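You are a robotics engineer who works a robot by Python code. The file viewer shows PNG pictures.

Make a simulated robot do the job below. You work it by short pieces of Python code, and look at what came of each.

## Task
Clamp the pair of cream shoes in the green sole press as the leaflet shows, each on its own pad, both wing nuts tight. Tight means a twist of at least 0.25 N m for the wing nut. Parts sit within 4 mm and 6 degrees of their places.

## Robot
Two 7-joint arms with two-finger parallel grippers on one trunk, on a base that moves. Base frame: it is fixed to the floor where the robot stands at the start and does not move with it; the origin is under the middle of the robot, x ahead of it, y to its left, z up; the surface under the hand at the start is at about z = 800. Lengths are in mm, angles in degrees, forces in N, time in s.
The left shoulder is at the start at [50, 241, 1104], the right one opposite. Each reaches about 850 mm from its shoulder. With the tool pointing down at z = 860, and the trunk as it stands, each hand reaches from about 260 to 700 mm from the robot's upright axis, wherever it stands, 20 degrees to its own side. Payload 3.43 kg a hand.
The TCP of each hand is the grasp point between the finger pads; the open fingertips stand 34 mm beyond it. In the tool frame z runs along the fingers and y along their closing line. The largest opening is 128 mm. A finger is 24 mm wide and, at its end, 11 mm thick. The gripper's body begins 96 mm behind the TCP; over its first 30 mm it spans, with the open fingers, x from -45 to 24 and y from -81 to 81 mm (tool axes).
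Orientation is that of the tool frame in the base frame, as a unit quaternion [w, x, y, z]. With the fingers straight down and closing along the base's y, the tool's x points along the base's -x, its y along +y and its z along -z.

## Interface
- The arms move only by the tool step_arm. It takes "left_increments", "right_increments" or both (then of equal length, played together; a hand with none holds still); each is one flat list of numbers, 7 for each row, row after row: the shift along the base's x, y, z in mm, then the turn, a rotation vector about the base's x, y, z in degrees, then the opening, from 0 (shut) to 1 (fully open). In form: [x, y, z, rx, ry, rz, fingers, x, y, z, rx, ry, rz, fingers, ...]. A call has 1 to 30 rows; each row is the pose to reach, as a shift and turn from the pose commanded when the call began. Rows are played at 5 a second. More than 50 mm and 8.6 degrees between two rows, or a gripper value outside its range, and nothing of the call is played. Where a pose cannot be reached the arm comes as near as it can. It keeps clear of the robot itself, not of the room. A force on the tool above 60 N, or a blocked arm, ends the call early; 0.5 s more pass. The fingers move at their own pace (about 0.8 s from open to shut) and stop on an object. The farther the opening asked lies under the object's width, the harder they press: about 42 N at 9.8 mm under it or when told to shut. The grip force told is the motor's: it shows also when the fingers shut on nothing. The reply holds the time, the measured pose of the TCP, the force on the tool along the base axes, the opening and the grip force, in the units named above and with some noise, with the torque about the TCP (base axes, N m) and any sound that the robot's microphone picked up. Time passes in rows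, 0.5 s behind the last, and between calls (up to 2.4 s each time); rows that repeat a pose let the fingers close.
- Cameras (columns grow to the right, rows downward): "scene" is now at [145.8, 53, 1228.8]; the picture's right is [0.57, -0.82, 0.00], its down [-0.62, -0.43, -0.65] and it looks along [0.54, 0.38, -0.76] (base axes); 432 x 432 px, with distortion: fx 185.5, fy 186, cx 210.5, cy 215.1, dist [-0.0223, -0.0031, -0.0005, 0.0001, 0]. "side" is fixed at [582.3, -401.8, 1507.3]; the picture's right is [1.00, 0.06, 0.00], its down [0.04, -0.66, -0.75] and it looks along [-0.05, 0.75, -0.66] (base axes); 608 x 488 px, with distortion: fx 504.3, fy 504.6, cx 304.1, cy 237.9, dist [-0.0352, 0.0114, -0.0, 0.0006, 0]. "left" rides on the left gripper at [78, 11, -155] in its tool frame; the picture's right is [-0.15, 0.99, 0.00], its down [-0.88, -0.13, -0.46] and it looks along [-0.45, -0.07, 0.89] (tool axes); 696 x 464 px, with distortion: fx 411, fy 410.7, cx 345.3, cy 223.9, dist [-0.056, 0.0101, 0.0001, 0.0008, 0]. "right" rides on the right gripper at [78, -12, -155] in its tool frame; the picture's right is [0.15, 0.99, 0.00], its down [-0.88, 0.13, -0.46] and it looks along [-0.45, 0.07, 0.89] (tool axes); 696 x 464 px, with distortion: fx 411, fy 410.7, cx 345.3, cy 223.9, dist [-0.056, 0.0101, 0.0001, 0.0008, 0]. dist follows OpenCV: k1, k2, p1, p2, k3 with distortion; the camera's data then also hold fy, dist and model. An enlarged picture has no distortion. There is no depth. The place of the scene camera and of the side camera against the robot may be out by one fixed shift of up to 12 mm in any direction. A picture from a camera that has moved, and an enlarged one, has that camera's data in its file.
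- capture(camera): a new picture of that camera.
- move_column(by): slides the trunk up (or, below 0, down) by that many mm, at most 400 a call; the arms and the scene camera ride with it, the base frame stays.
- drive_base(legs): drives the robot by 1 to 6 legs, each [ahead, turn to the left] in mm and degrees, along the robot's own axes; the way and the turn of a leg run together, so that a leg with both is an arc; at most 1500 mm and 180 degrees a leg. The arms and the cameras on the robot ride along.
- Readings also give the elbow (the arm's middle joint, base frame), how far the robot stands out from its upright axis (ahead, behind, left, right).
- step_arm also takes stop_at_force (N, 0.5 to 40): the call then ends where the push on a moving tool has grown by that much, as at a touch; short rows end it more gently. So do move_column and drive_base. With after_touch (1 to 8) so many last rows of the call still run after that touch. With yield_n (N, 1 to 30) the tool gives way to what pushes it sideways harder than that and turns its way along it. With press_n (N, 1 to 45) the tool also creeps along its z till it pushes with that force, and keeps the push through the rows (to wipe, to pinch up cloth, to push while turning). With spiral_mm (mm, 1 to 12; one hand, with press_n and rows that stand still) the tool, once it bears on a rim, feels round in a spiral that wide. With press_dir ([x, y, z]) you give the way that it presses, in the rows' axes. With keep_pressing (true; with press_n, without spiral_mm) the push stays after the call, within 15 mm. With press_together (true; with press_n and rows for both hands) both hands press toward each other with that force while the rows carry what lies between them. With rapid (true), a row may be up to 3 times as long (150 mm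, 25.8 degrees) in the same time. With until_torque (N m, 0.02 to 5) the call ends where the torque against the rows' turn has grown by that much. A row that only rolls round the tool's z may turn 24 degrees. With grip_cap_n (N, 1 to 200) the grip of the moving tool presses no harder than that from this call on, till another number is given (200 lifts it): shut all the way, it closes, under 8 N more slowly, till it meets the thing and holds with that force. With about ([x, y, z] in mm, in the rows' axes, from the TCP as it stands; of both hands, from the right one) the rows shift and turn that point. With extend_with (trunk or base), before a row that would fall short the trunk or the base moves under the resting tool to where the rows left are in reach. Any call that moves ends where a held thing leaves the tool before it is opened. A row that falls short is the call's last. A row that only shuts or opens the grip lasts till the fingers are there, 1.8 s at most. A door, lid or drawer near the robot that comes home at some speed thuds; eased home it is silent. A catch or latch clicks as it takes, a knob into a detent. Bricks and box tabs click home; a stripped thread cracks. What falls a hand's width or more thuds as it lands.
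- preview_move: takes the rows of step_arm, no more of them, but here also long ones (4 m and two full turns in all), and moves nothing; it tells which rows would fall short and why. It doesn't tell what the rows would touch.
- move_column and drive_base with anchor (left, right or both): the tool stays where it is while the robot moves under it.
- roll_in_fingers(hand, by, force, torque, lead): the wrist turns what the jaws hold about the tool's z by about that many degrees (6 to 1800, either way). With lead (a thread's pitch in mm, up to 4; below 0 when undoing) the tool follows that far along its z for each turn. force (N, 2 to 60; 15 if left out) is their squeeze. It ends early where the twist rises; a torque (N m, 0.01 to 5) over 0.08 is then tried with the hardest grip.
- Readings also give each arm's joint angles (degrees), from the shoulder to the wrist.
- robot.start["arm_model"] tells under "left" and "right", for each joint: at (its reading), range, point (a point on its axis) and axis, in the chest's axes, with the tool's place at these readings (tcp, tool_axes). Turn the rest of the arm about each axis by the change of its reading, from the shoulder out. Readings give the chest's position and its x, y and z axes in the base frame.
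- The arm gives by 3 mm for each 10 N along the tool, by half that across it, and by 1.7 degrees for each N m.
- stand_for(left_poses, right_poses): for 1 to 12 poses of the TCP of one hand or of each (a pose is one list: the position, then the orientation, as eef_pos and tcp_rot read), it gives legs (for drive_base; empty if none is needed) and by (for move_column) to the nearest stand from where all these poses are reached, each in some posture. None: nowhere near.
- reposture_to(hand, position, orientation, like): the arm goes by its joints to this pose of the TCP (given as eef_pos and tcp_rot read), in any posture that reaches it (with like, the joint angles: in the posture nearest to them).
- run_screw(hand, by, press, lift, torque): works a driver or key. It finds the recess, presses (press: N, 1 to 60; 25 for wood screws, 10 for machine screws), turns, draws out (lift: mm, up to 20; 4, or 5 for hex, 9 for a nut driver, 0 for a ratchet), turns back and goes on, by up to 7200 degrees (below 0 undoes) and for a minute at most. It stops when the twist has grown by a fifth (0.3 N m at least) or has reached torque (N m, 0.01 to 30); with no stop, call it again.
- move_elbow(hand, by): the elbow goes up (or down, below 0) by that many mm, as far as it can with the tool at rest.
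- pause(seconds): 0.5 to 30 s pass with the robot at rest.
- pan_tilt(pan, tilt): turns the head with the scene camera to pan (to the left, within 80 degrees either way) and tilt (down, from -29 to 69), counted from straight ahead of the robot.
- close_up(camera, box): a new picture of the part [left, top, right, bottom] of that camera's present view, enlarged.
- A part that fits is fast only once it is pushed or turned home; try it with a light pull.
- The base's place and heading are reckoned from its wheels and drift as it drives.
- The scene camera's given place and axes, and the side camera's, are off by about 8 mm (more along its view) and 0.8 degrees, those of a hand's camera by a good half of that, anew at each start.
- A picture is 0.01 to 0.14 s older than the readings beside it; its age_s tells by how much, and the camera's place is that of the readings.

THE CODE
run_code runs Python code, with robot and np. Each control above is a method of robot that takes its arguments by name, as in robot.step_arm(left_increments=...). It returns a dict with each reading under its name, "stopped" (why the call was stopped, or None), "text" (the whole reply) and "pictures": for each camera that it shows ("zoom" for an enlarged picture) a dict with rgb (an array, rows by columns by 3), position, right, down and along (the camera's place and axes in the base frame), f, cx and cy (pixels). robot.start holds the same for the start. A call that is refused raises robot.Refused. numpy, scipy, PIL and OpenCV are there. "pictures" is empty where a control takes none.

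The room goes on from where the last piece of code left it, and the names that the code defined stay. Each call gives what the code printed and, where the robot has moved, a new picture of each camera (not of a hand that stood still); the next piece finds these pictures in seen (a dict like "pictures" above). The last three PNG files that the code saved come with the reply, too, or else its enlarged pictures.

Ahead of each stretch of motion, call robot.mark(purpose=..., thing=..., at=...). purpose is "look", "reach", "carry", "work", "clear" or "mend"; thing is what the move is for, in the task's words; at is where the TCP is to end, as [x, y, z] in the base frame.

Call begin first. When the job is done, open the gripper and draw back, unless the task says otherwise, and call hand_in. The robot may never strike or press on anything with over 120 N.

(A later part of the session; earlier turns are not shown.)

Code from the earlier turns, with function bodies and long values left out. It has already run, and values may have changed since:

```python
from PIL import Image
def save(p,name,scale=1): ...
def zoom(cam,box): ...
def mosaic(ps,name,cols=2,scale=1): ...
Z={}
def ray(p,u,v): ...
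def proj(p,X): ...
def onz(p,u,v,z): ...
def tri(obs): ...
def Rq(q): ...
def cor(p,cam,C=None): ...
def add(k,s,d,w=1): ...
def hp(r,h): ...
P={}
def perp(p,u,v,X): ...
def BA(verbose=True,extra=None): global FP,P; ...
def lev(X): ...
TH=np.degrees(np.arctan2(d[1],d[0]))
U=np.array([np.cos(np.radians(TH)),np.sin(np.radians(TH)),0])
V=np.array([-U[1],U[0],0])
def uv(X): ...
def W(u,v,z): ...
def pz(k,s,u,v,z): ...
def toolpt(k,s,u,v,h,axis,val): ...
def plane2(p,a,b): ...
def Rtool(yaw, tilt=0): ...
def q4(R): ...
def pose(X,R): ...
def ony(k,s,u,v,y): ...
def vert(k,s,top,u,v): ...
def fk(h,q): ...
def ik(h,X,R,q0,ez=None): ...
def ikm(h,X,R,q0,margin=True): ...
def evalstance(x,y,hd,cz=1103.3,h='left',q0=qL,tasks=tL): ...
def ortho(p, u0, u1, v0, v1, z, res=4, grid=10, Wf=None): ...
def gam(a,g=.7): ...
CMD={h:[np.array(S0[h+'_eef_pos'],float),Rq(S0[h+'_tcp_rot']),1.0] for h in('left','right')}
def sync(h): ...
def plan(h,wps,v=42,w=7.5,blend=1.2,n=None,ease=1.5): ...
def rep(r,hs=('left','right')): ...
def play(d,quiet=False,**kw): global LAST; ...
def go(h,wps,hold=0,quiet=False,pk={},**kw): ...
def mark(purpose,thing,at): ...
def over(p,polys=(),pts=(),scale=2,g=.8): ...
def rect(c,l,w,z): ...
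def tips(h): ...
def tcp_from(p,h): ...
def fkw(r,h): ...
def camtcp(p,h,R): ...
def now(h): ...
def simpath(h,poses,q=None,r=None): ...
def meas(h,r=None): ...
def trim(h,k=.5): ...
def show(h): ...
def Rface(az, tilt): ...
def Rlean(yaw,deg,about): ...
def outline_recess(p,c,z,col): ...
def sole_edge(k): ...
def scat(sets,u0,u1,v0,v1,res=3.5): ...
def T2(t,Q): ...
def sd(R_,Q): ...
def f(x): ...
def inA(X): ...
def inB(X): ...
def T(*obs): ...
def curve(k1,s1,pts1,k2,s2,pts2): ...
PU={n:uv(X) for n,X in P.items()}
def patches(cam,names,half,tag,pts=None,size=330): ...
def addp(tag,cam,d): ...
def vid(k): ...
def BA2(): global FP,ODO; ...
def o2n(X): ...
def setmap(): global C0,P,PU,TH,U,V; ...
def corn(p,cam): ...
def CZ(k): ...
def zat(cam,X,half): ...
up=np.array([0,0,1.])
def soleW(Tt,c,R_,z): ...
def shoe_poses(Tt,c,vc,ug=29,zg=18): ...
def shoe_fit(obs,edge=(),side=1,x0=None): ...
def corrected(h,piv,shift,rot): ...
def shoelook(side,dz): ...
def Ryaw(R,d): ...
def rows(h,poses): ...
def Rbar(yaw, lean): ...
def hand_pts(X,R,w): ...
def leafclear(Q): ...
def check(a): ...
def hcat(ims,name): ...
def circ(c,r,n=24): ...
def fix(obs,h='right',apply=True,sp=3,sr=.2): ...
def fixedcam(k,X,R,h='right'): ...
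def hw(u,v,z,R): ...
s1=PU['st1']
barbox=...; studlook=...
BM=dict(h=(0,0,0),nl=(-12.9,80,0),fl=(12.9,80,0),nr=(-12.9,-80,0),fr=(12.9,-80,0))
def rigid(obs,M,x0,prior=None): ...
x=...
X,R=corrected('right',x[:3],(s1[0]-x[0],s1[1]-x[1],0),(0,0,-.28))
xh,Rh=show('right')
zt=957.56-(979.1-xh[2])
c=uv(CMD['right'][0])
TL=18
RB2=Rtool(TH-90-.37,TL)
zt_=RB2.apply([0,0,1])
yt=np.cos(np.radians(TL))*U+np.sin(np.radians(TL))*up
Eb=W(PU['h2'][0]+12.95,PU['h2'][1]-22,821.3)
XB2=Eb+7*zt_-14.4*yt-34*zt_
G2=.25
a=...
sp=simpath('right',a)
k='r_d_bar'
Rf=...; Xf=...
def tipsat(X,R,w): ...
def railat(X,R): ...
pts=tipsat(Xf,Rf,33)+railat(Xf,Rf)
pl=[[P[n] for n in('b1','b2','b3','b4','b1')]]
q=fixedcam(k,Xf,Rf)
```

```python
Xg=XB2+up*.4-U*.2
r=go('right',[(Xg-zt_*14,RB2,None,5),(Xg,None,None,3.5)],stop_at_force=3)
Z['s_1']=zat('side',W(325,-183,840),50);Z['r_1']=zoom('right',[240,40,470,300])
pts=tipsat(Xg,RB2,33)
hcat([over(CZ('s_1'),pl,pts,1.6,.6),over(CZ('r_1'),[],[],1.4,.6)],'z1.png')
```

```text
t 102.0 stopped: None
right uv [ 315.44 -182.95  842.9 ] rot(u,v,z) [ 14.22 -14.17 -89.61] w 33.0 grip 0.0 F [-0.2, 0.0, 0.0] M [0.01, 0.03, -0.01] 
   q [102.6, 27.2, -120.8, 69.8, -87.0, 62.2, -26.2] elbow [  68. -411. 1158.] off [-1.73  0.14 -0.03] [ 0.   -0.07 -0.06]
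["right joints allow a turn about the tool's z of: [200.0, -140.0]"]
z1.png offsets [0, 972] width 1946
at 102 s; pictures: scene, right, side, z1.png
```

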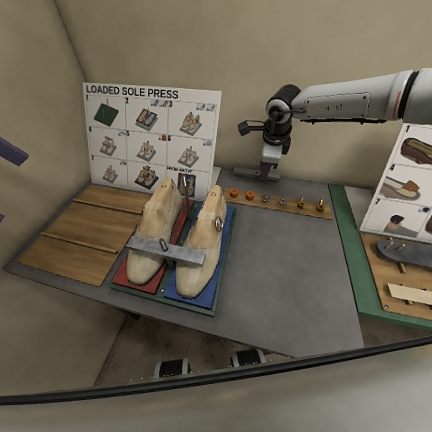

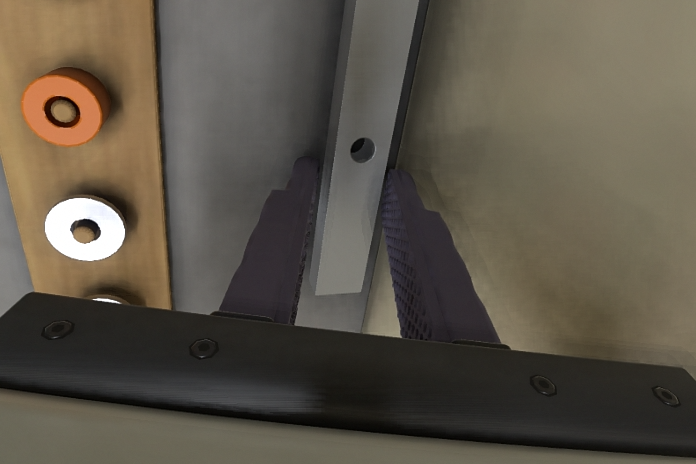

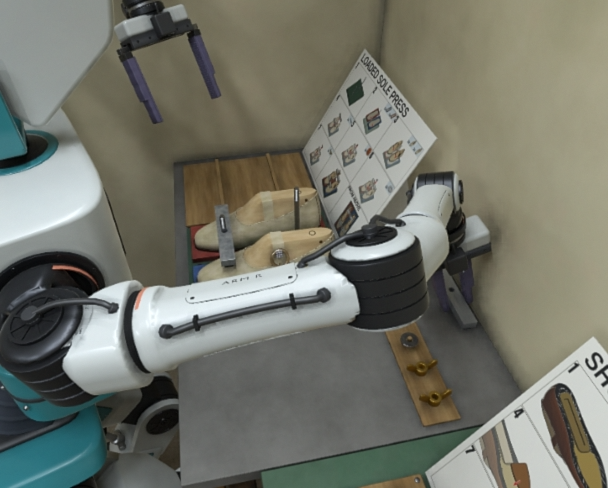

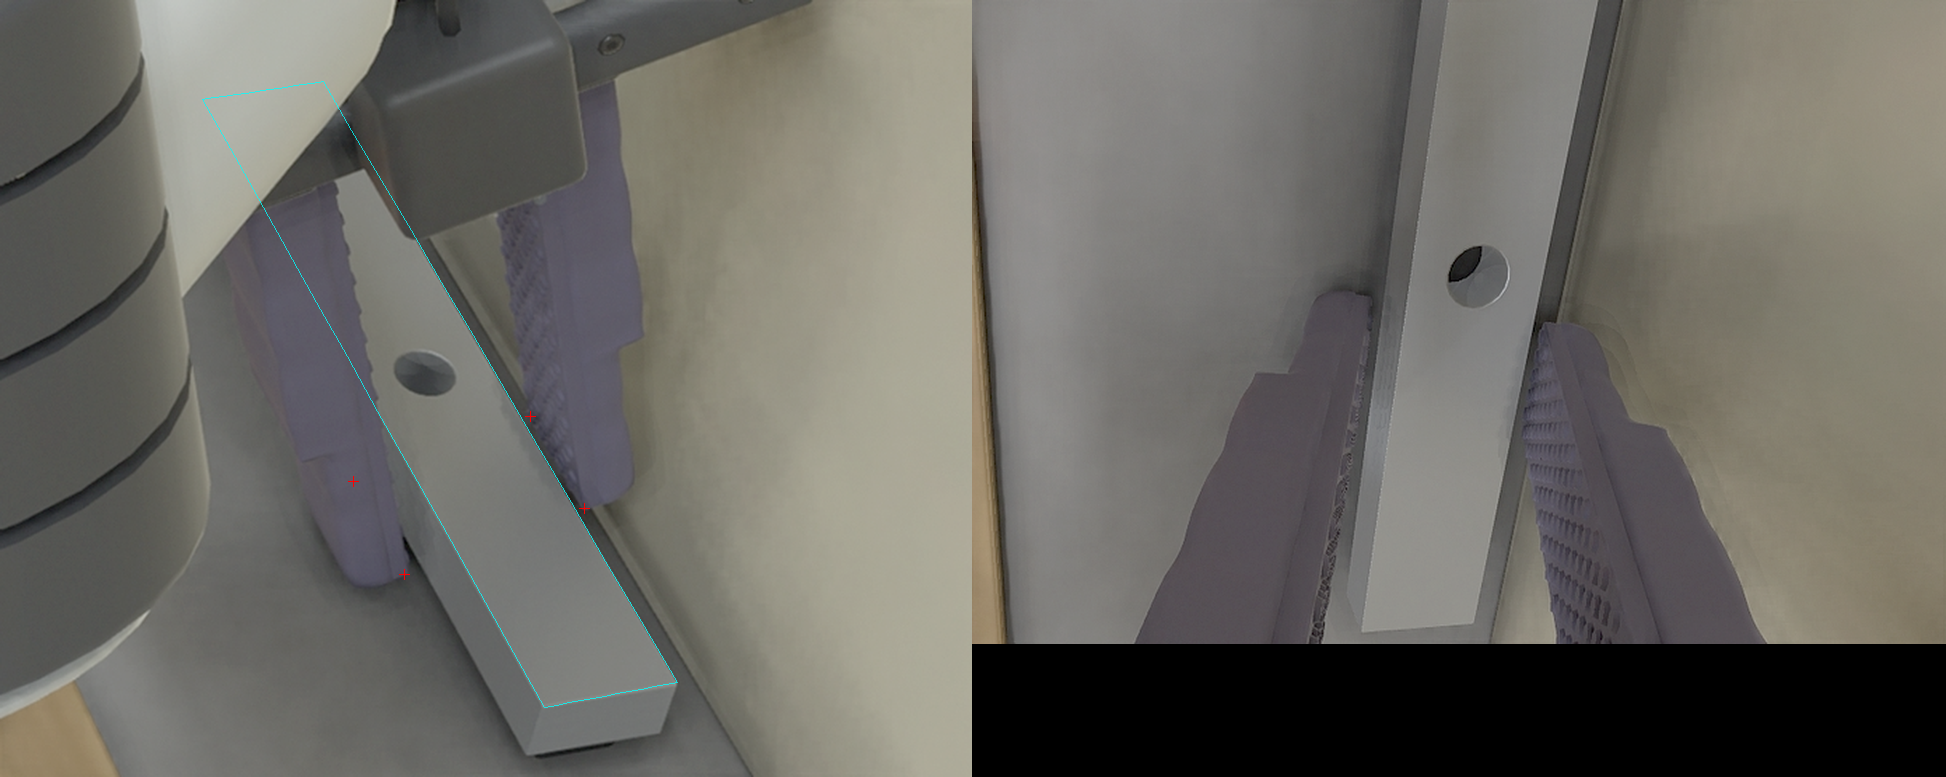

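```python
r=go('right',[(None,None,0)],hold=1)
Z['r_g0']=zoom('right',[240,40,470,320])
s2=PU['st2']
mark('carry','second bar onto the tall stud',W(s2[0]-9,-22,960))
r=go('right',[(CMD['right'][0]-U*14+up*12,None,None,7)])
Z['r_g1']=zoom('right',[240,40,470,320]);Z['s_1']=zat('side',W(312,-200,830),50)
hcat([gam(Z['r_g0']['rgb'],.6),gam(Z['r_g1']['rgb'],.6),gam(Z['s_1']['rgb'],.6)[:,8:]],'z1.png')
```

```text
t 103.4 stopped: None
right uv [ 315.25 -182.9   842.8 ] rot(u,v,z) [ 14.22 -14.17 -89.61] w 28.2 grip 41.0 F [0.0, 0.4, -0.7] M [0.0, -0.01, 0.02] 
   q [102.6, 27.3, -120.7, 69.8, -87.0, 62.2, -26.2] elbow [  68. -411. 1158.] off [-1.93  0.14 -0.13] [ 0.   -0.07 -0.06]
["right joints allow a turn about the tool's z of: [200.0, -140.0]"]
t 104.7 stopped: None
right uv [ 301.89 -182.46  854.9 ] rot(u,v,z) [ 14.22 -14.17 -89.61] w 28.2 grip 41.7 F [0.2, 0.3, -1.7] M [-0.06, 0.02, -0.01] 
   q [104.9, 28.7, -120.8, 74.5, -87.5, 63.4, -23.5] elbow [  67. -421. 1169.] off [-1.43  0.73 -0.03] [ 0.   -0.07 -0.06]
["right joints allow a turn about the tool's z of: [200.0, -140.0]"]
z1.png offsets [0, 696, 1392] width 1992
at 105 s; pictures: scene, right, side, z1.png
```

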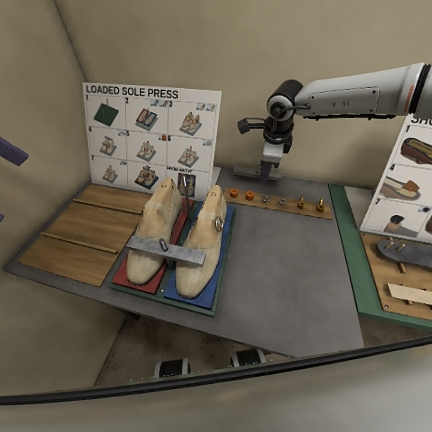

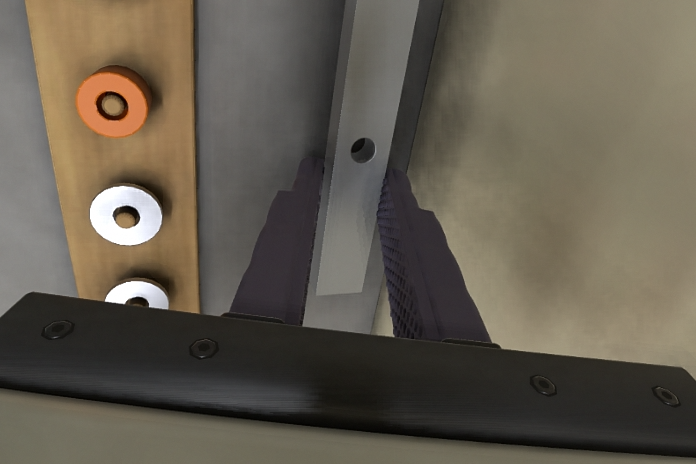

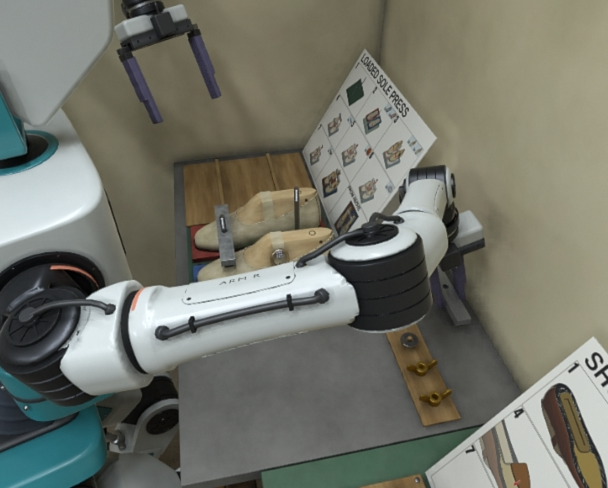

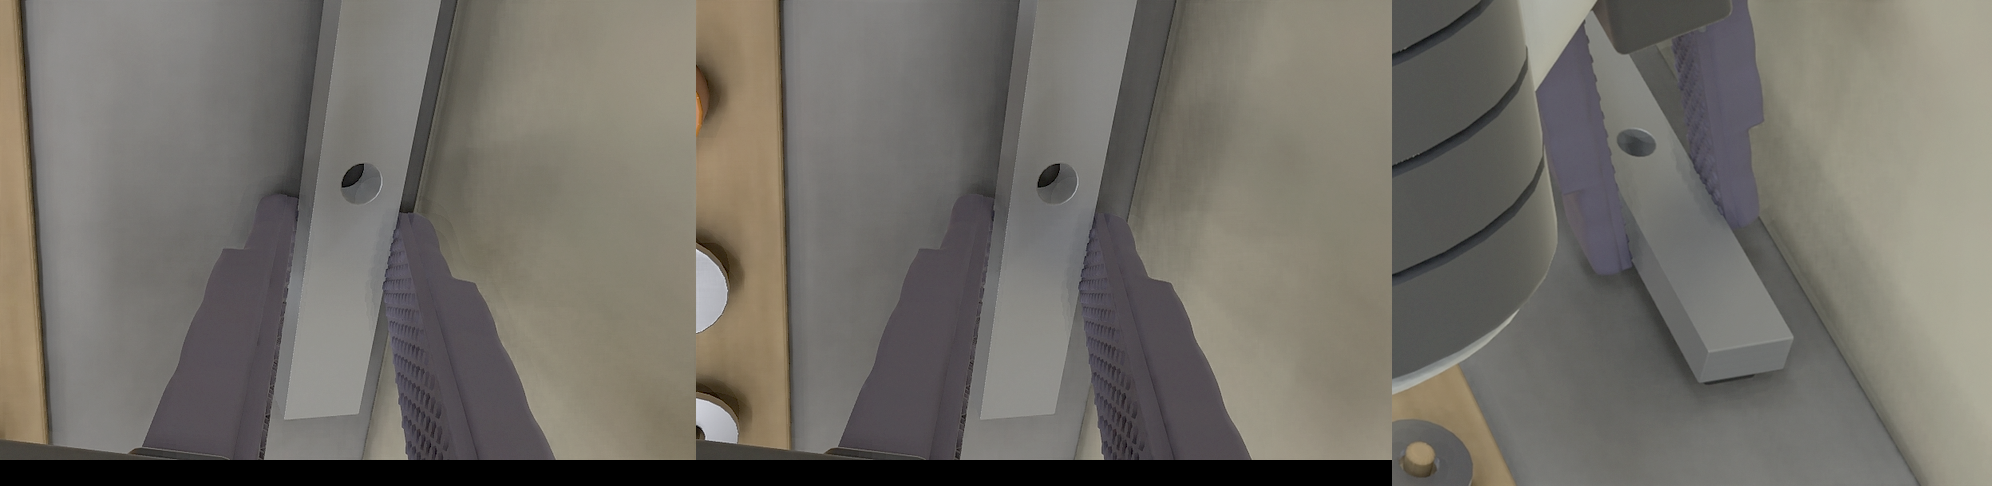

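```python
HO=Xg-W(PU['h2'][0],PU['h2'][1],821.3);RS2=Ryaw(RB2,.37)
def hw2(u,v,z): return W(u,v,z)+HO
a=plan('right',[(hw2(265,-160,890),None,None,30),(hw2(130,-140,1006),RS2,None,38),(hw2(s2[0],-15,1007),None,None,32),(hw2(s2[0],s2[1],999),None,None,10)])
if check(a):
    r=play({'right':a});show('right')
    studlook('st2',8,[],[barbox(s2,999),circ(W(s2[0],s2[1],999),6.3)])
```

```text
leaflet 46 wall 24.0 lowest 826.6
t 108.0 stopped: None
right uv [  58.59  -20.3  1020.2 ] rot(u,v,z) [ 14.09 -14.01 -89.05] w 28.2 grip 41.8 F [-0.6, 0.8, -1.9] M [-0.02, 0.02, -0.02] 
   q [126.8, 6.5, -106.6, 92.0, -71.0, 81.9, 9.6] elbow [   5. -319. 1289.] off [-0.87  1.59 -0.43] [-0.11  0.07  0.14]
["right joints allow a turn about the tool's z of: [190.0, -180.0]"]
right mean pose [  57.62  -20.78 1020.39] [ 14.06 -13.9  -89.15] off [-1.39  1.28 -0.24] [-0.07  0.17  0.06]
z1.png offsets [0, 907] width 1951
at 108 s; pictures: scene, right, side, z1.png
```

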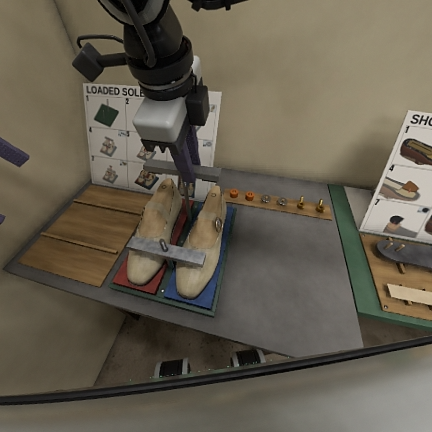

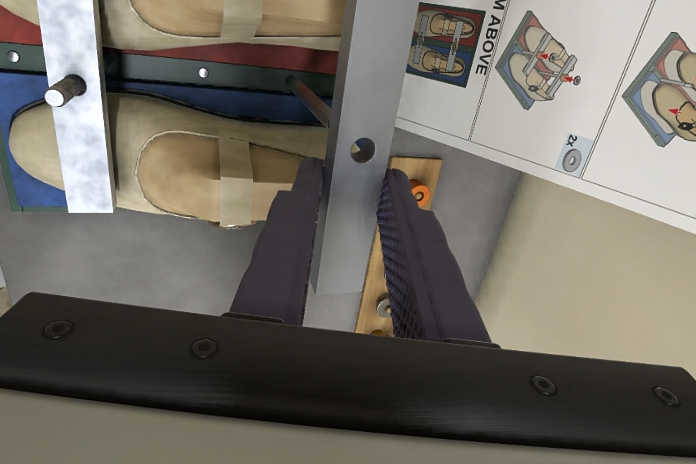

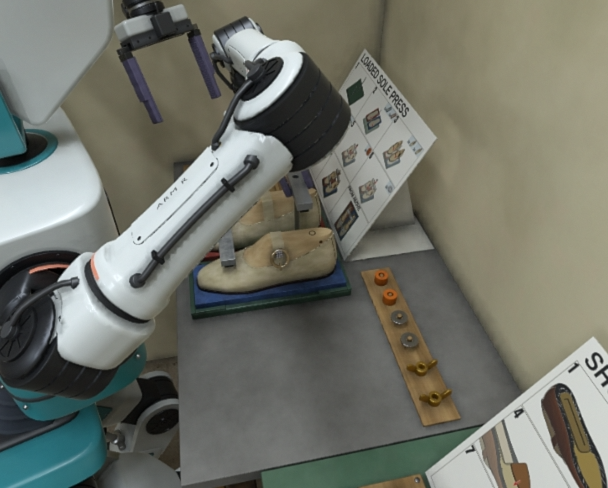

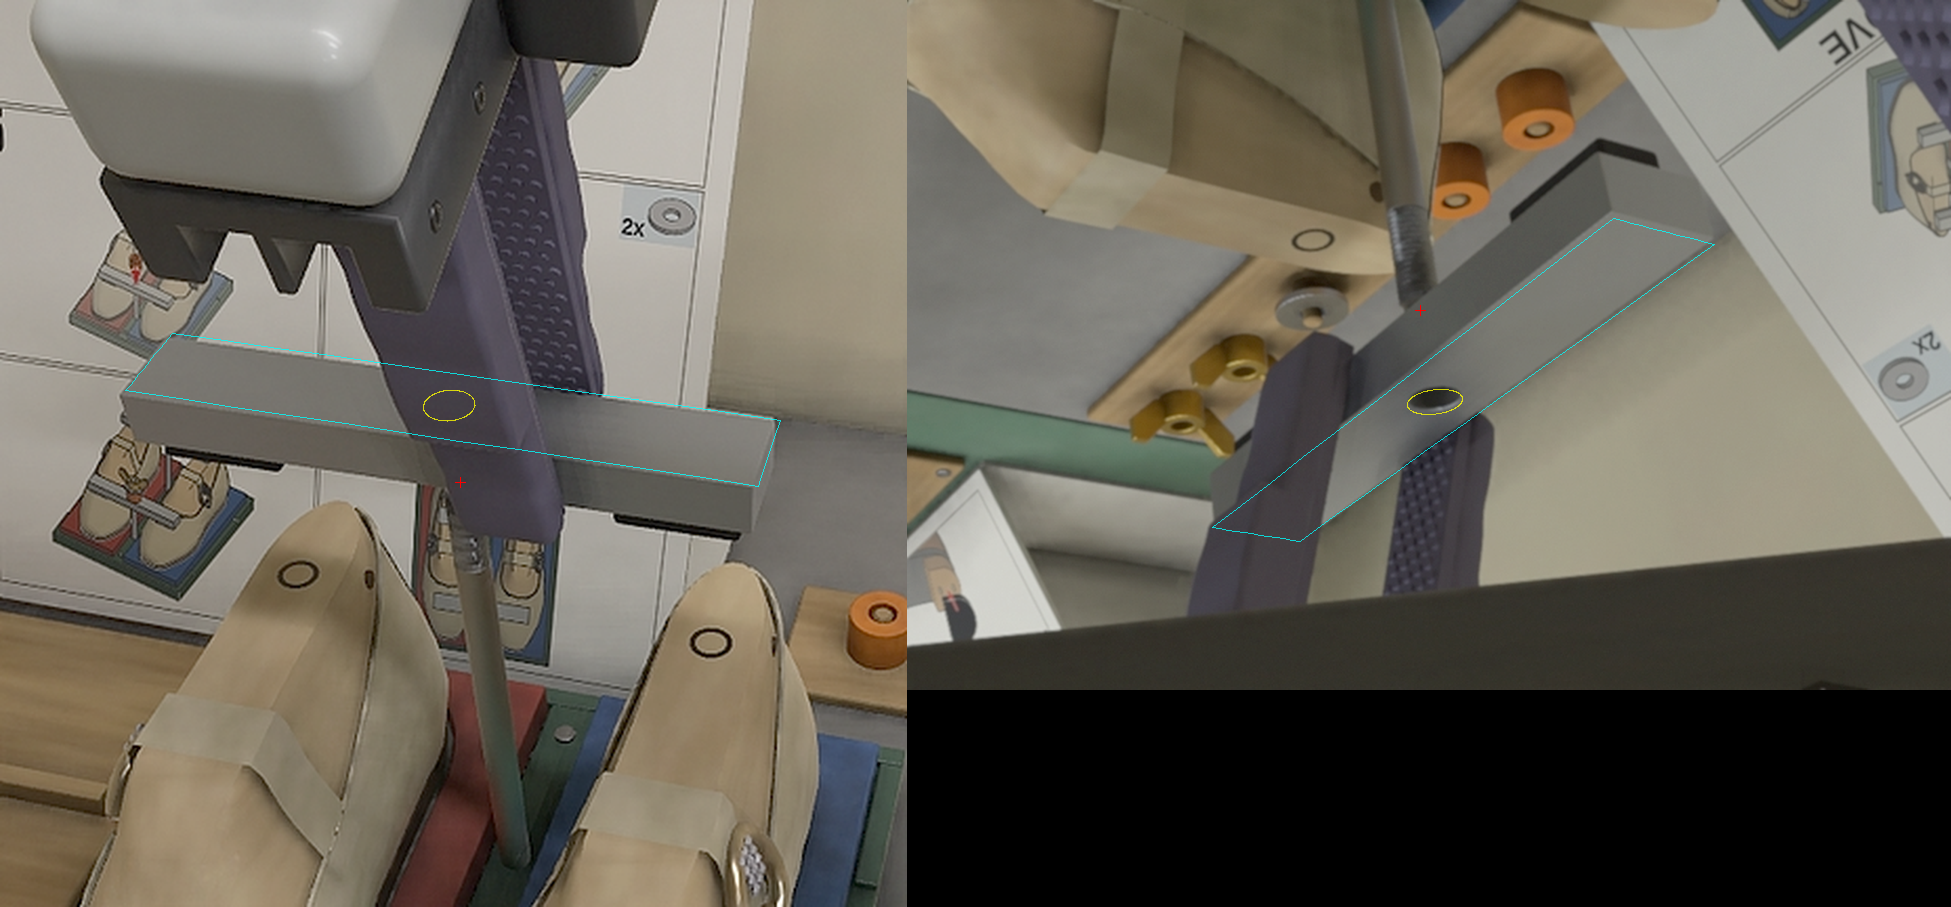

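```python
x=rigid([('c_1',2.1,'nl',121,394),('c_1',2.1,'nr',754,488),('c_1',2.1,'fr',776,422),('c_1',2.1,'fl',168,337),('l_1',1.5,'nl',1614-907,212),('l_1',1.5,'fl',1714-907,239),('l_1',1.5,'h',1434-907,400),('l_1',1.5,'nr',1213-907,524)],BM,np.r_[s2[:2],999,0,0,0],np.array([0,.3,0]))
assert np.hypot(*(x[:2]-s2[:2]))<3
z0=meas('right')[0][2]
X,R=corrected('right',x[:3],(s2[0]-x[0],s2[1]-x[1],0),(-x[3],0,-x[5]))
r=go('right',[(X-up*4,R,None,3),(X-up*22,None,None,4),(X-up*68,None,None,5)],stop_at_force=4)
xh,Rh=show('right');zt=x[2]-(z0-xh[2]);print('bar top',zt)
studlook('st2',-35,[],[barbox(s2,zt),circ(W(s2[0],s2[1],zt),6.3)])
```

```text
pos [ 67.67   0.94 998.58] rot [-0.1  -0.03  0.09] res [-0.1  0.   0.1  0.1  0.   0.  -0.   0.2  0.3 -0.1  0.  -0.  -0.2  0.4  0.1 -0.2]
t 111.8 stopped: stopped in row 16 (right hand): the force on the tool changed by as much as was asked; the commanded pose now lies on the row's line, as far along as the tool got
right uv [ 58.36 -23.03 960.7 ] rot(u,v,z) [ 14.07 -14.13 -89.05] w 28.2 grip 40.9 F [-0.7, 0.1, 1.1] M [-0.06, -0.01, 0.01] 
   q [122.1, 6.0, -110.5, 96.3, -76.6, 76.3, 14.5] elbow [  18. -310. 1265.] off [ 0.21  0.02 -0.91] [-0.09 -0.08  0.03]
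["right joints allow a turn about the tool's z of: [180.0, -180.0]", "stopped in row 16 (right hand): the force on the tool changed by as much as was asked; the commanded pose now lies on the row's line, as far along as the tool got"]
right mean pose [ 58.16 -23.   961.61] [ 14.11 -14.01 -89.1 ] off [0. 0. 0.] [0. 0. 0.]
bar top 939.7937735967461
z1.png offsets [0, 907] width 1951
at 112 s; pictures: scene, right, side, z1.png
```

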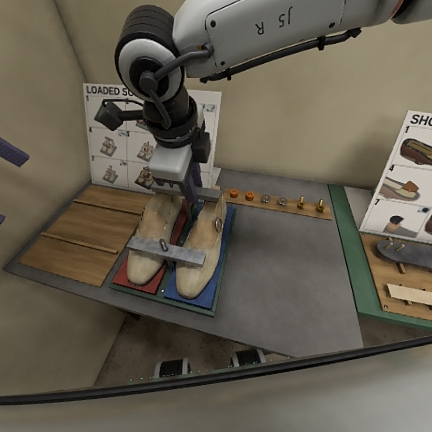

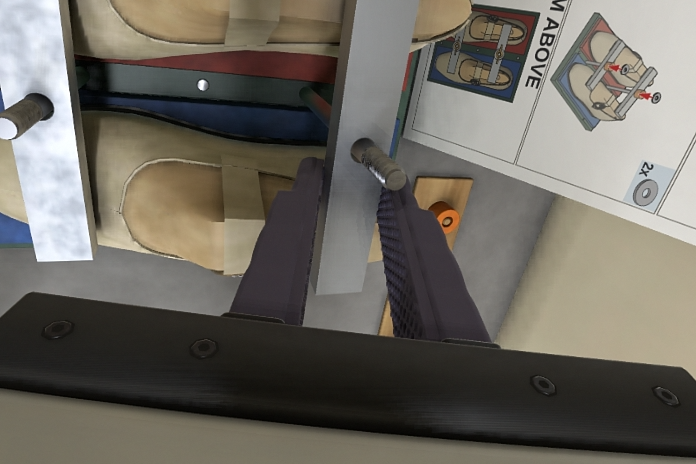

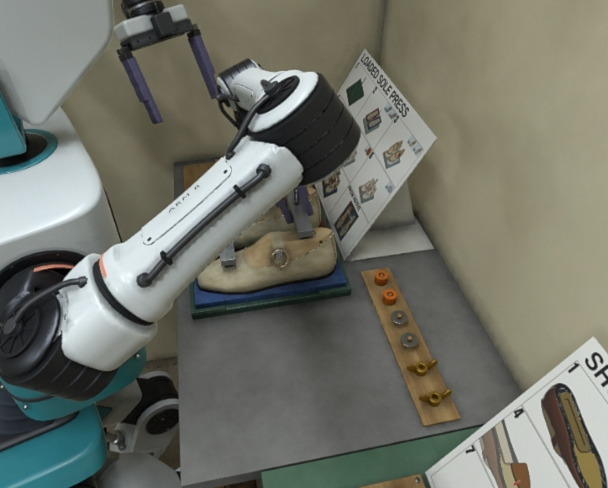

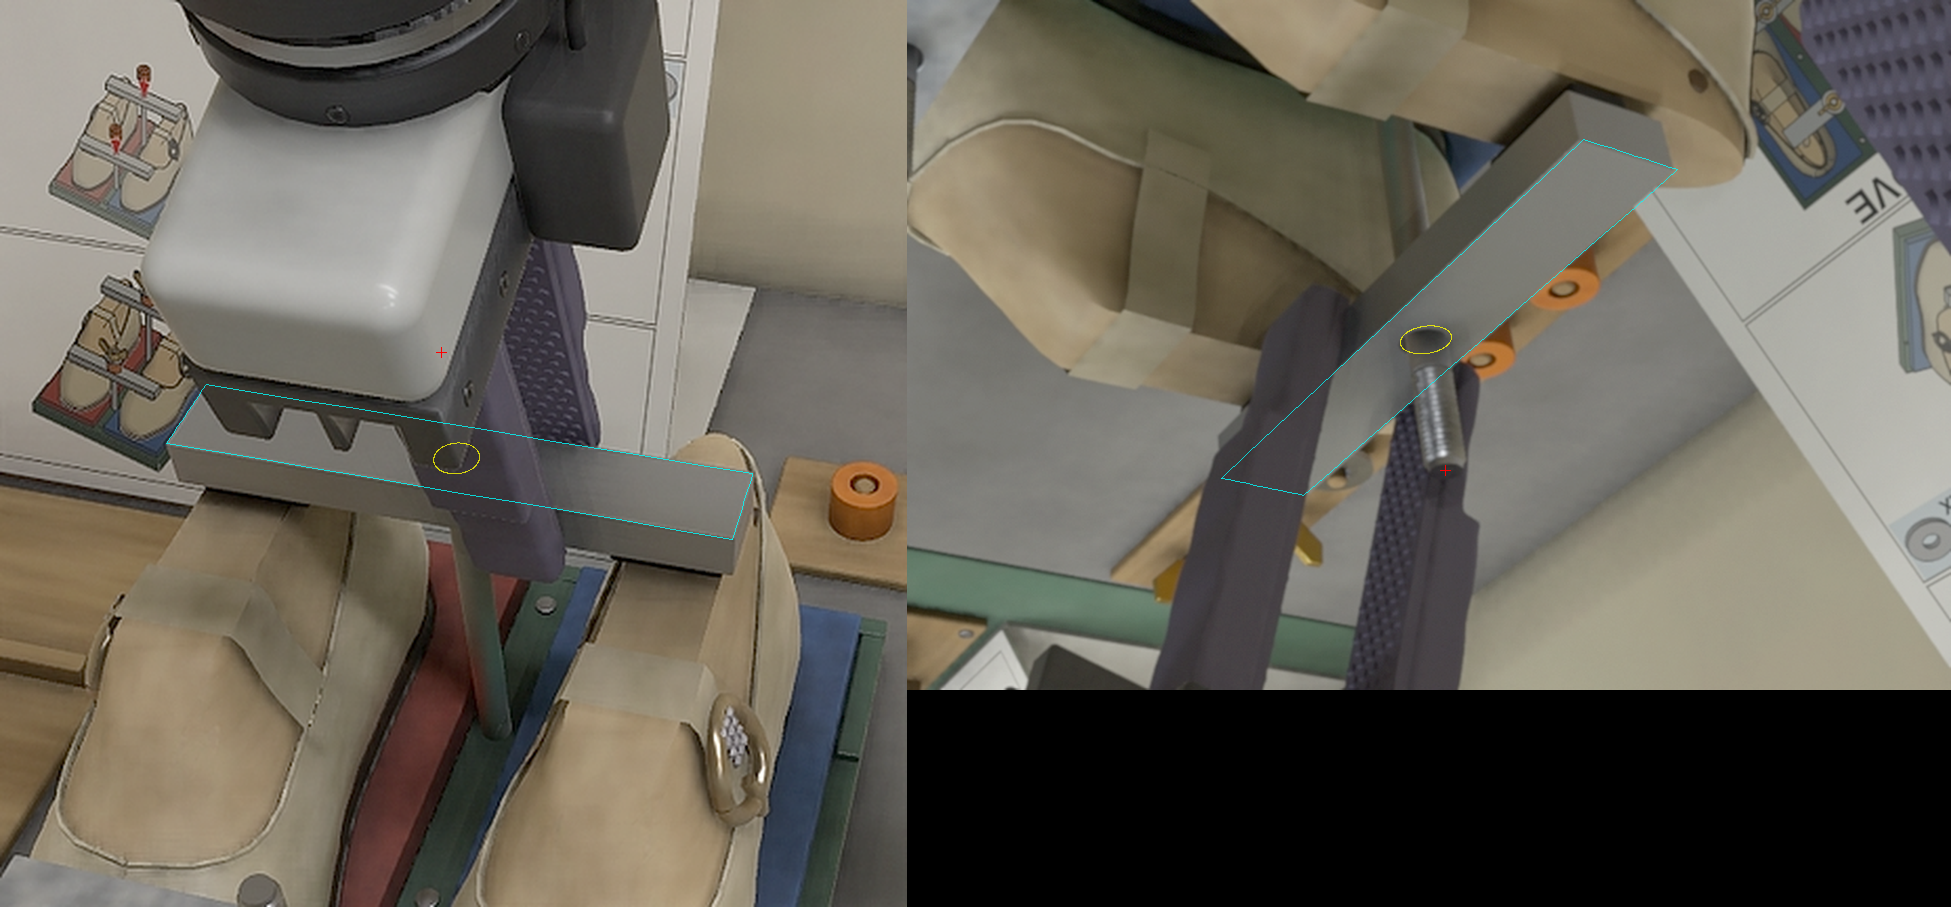

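```python
mark('clear','second bar',CMD['right'][0]-zt_*30)
r=go('right',[(None,None,.30)],quiet=True)
R9=Rtool(TH-90);X0=CMD['right'][0]
def over_part(n,ztip): return W(PU[n][0],PU[n][1],ztip+34)
mark('reach','orange spacer',over_part('sp1',810))
a=plan('right',[(X0-zt_*32-V*3,None,None,18),(W(90,-75,1005),None,None,34),(over_part('sp1',935)-U*8,R9,.31,36),(over_part('sp1',838),None,None,28)])
print([uv(p[0]).round(0).tolist() for p in a])
def racklook(names,tag='r_1'):
    Z[tag]=zoom('right',[175,0,525,335]);Image.fromarray(over(CZ(tag),[],[P[n] for n in names],2,.9)).save('z1.png')
if check(a):
    r=play({'right':a});show('right');racklook(['sp1','sp2','w1','w2'])
    Z['c_1']=zat('scene',W(0,0,915),68);Z['l_1']=zat('left',W(10,0,920),150)
    pl=[barbox(s1,897.5),barbox(s2,939)];hcat([over(CZ('c_1'),pl,[],1.8),over(CZ('l_1'),pl,[],1.5)],'z2.png')
```

```text
[[56.0, -24.0, 968.0], [51.0, -26.0, 984.0], [60.0, -40.0, 996.0], [81.0, -64.0, 1002.0], [109.0, -79.0, 999.0], [142.0, -87.0, 988.0], [176.0, -94.0, 978.0], [201.0, -100.0, 963.0], [206.0, -100.0, 937.0], [208.0, -100.0, 910.0], [210.0, -100.0, 883.0], [211.0, -100.0, 872.0]]
leaflet 42 wall 76.1 lowest 838.0
t 115.7 stopped: None
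right uv [210.19 -98.23 872.5 ] rot(u,v,z) [  0.25  -0.03 -90.05] w 39.9 grip 0.0 F [0.9, -0.1, 0.9] M [-0.01, 0.03, 0.0] 
   q [103.1, 17.3, -113.7, 66.1, -70.2, 77.6, -25.3] elbow [  68. -356. 1164.] off [-1.24  1.66  0.5 ] [ 0.18 -0.14 -0.05]
["right joints allow a turn about the tool's z of: [210.0, -140.0]"]
right mean pose [210.25 -98.39 872.35] [  0.27   0.03 -90.21] off [-0.69  1.77  0.35] [ 0.22 -0.1  -0.21]
z2.png offsets [0, 777] width 1821
at 116 s; pictures: scene, right, side, z1.png, z2.png
```

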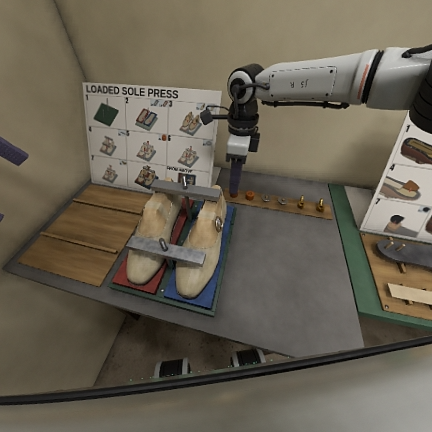

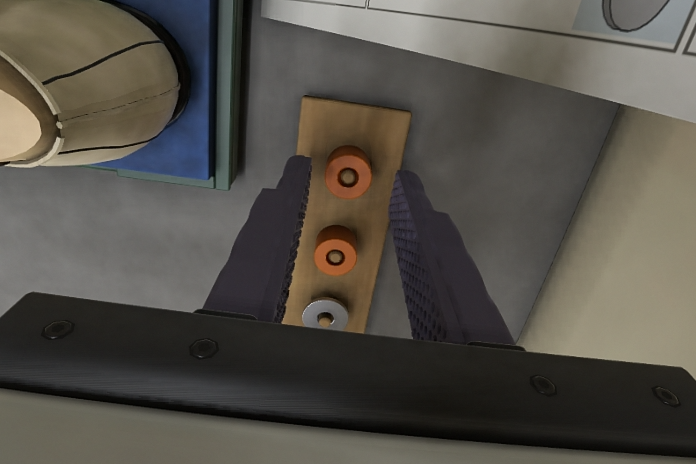

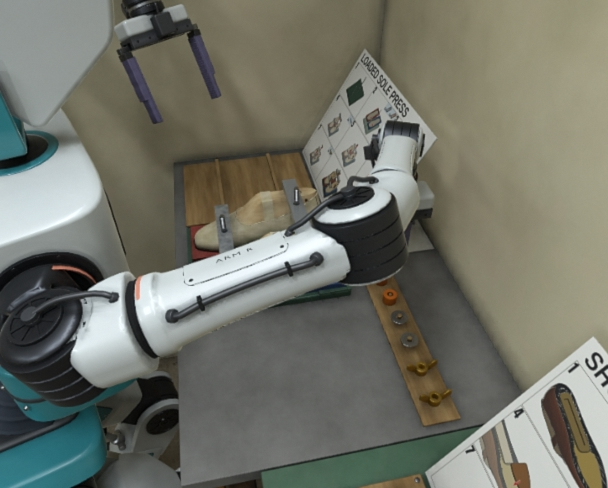

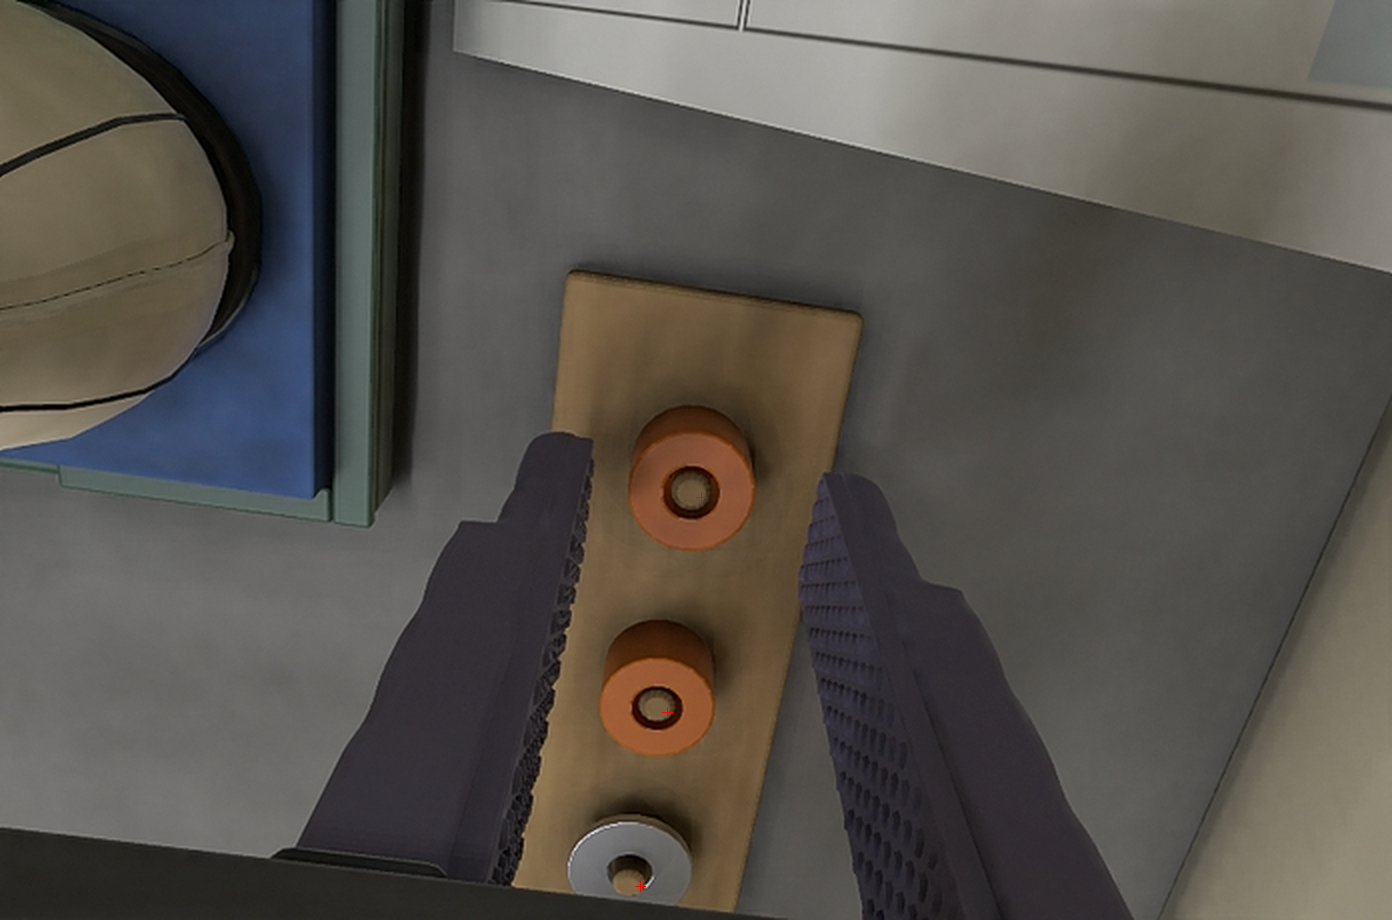

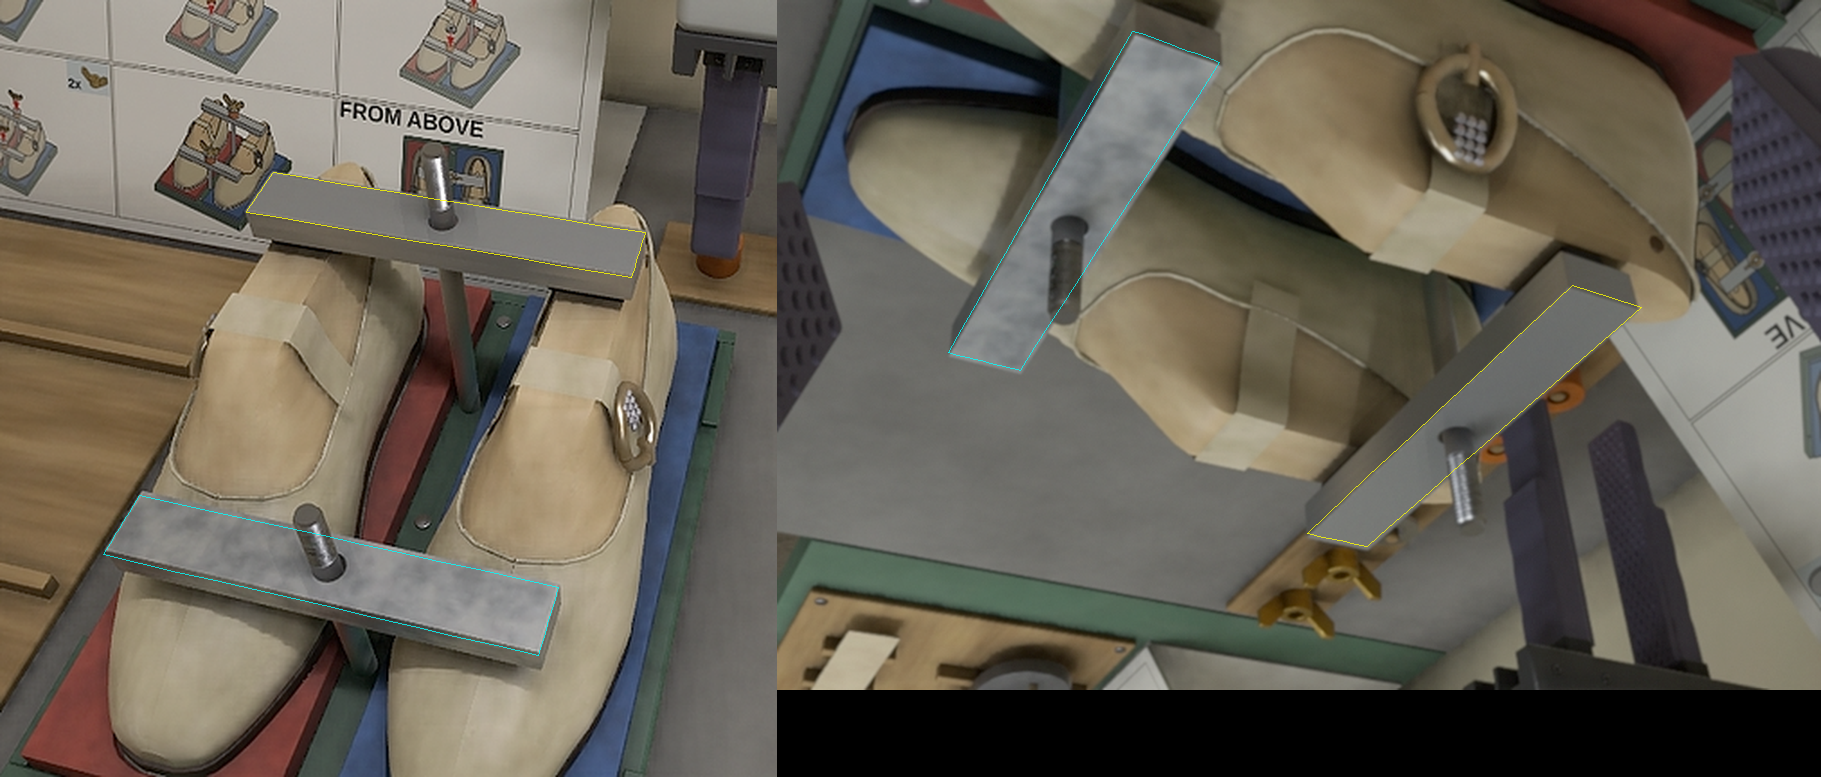

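```python
k='r_1';fix([(k,2,'sp1',691,491),(k,2,'sp2',657,707),(k,2,'w1',628,880),(k,2,'FR',372,527)])
def intool(k,s,u,v,ztool):
    x0,R0=tcp_from(Z[k],'right');o,d=ray(CZ(k),(u+.5)/s-.5,(v+.5)/s-.5);o=R0.inv().apply(o-x0);d=R0.inv().apply(d);return o+d*(ztool-o[2])/d[2]
def toolpts(k,Q):
    x0,R0=tcp_from(Z[k],'right');return [x0+R0.apply(q) for q in Q]
def tcirc(k,r,z,c=(0,0)): return toolpts(k,[[c[0]+r*np.cos(t),c[1]+r*np.sin(t),z] for t in np.linspace(0,2*np.pi,25)])
def hoverlook(n,ztop,ro,ri,ztool,zc=10):
    X=P[n];Z['c_1']=zat('scene',X+up*zc,22);Z['l_1']=zat('left',X+up*zc,58);Z['r_1']=zoom('right',[292,150,408,240])
    c=X*[1,1,0]+up*ztop;pl=[circ(c,ro),circ(c,ri)]
    hcat([over(CZ('c_1'),pl,[X],2,.7),over(CZ('l_1'),pl,[X],1.6,.7)],'z1.png')
    Image.fromarray(over(CZ('r_1'),[tcirc('r_1',ro,ztool),tcirc('r_1',ri,ztool)],[],1.6,.7)).save('z2.png')
def to_stud(n,ztip,R,lift=32):
    s=PU[n];c=uv(CMD['right'][0]);w=[(W(c[0],c[1],c[2]+lift),None,None,12)]
    if n=='st1': w+=[(W(c[0]-35,min(c[1]+10,-112),965),R,None,36),(W(20,-100,1002),None,None,38),(W(s[0],-10,ztip+34+14),None,None,34)]
    else: w+=[(W(c[0]-30,min(c[1]+10,-105),985),R,None,36),(W(s[0]+6,-10,ztip+34+14),None,None,34)]
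    return plan('right',w+[(W(s[0],s[1],ztip+34),None,None,9)])
r=go('right',[(over_part('sp1',810.5),R9,.29,13)],quiet=True);print(r['stopped'],r['right_force'])
r=go('right',[(None,None,0)],hold=1,quiet=True);print(r['right_gripper_width'],r['right_force'])
assert 21<r['right_gripper_width']<27
mark('carry','orange spacer onto the short stud',W(s1[0],s1[1],937.5))
a=to_stud('st1',948,R9)
if check(a): r=play({'right':a});show('right');hoverlook('st1',962,12.3,5.6,20)
```

```text
hand in map [212.38 -98.95 873.19] vs cmd [1.43 1.21 1.19] [ 0.21 -0.1  -0.13] res [ 0.  -0.2  0.   0.  -0.5 -0.1  0.4  0.2]
None [-0.3, -0.3, 0.8]
23.6 [0.4, 0.2, 0.2]
leaflet 34 wall 76.1 lowest 815.0
t 122.8 stopped: None
right uv [-71.4    1.01 980.  ] rot(u,v,z) [  0.13  -0.02 -90.05] w 23.6 grip 42.3 F [-0.3, -0.2, -0.5] M [-0.03, 0.0, 0.0] 
   q [122.5, 1.2, -101.4, 96.1, -58.1, 77.7, 18.7] elbow [   6. -283. 1267.] off [-1.47  0.68 -2.  ] [ 0.09 -0.07 -0.05]
["right joints allow a turn about the tool's z of: [180.0, -200.0]"]
right mean pose [-71.54   0.44 980.88] [  0.18   0.02 -90.16] off [-1.38  0.47 -1.12] [ 0.15 -0.06 -0.16]
z1.png offsets [0, 864] width 1977
at 123 s; pictures: scene, right, side, z1.png, z2.png
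```

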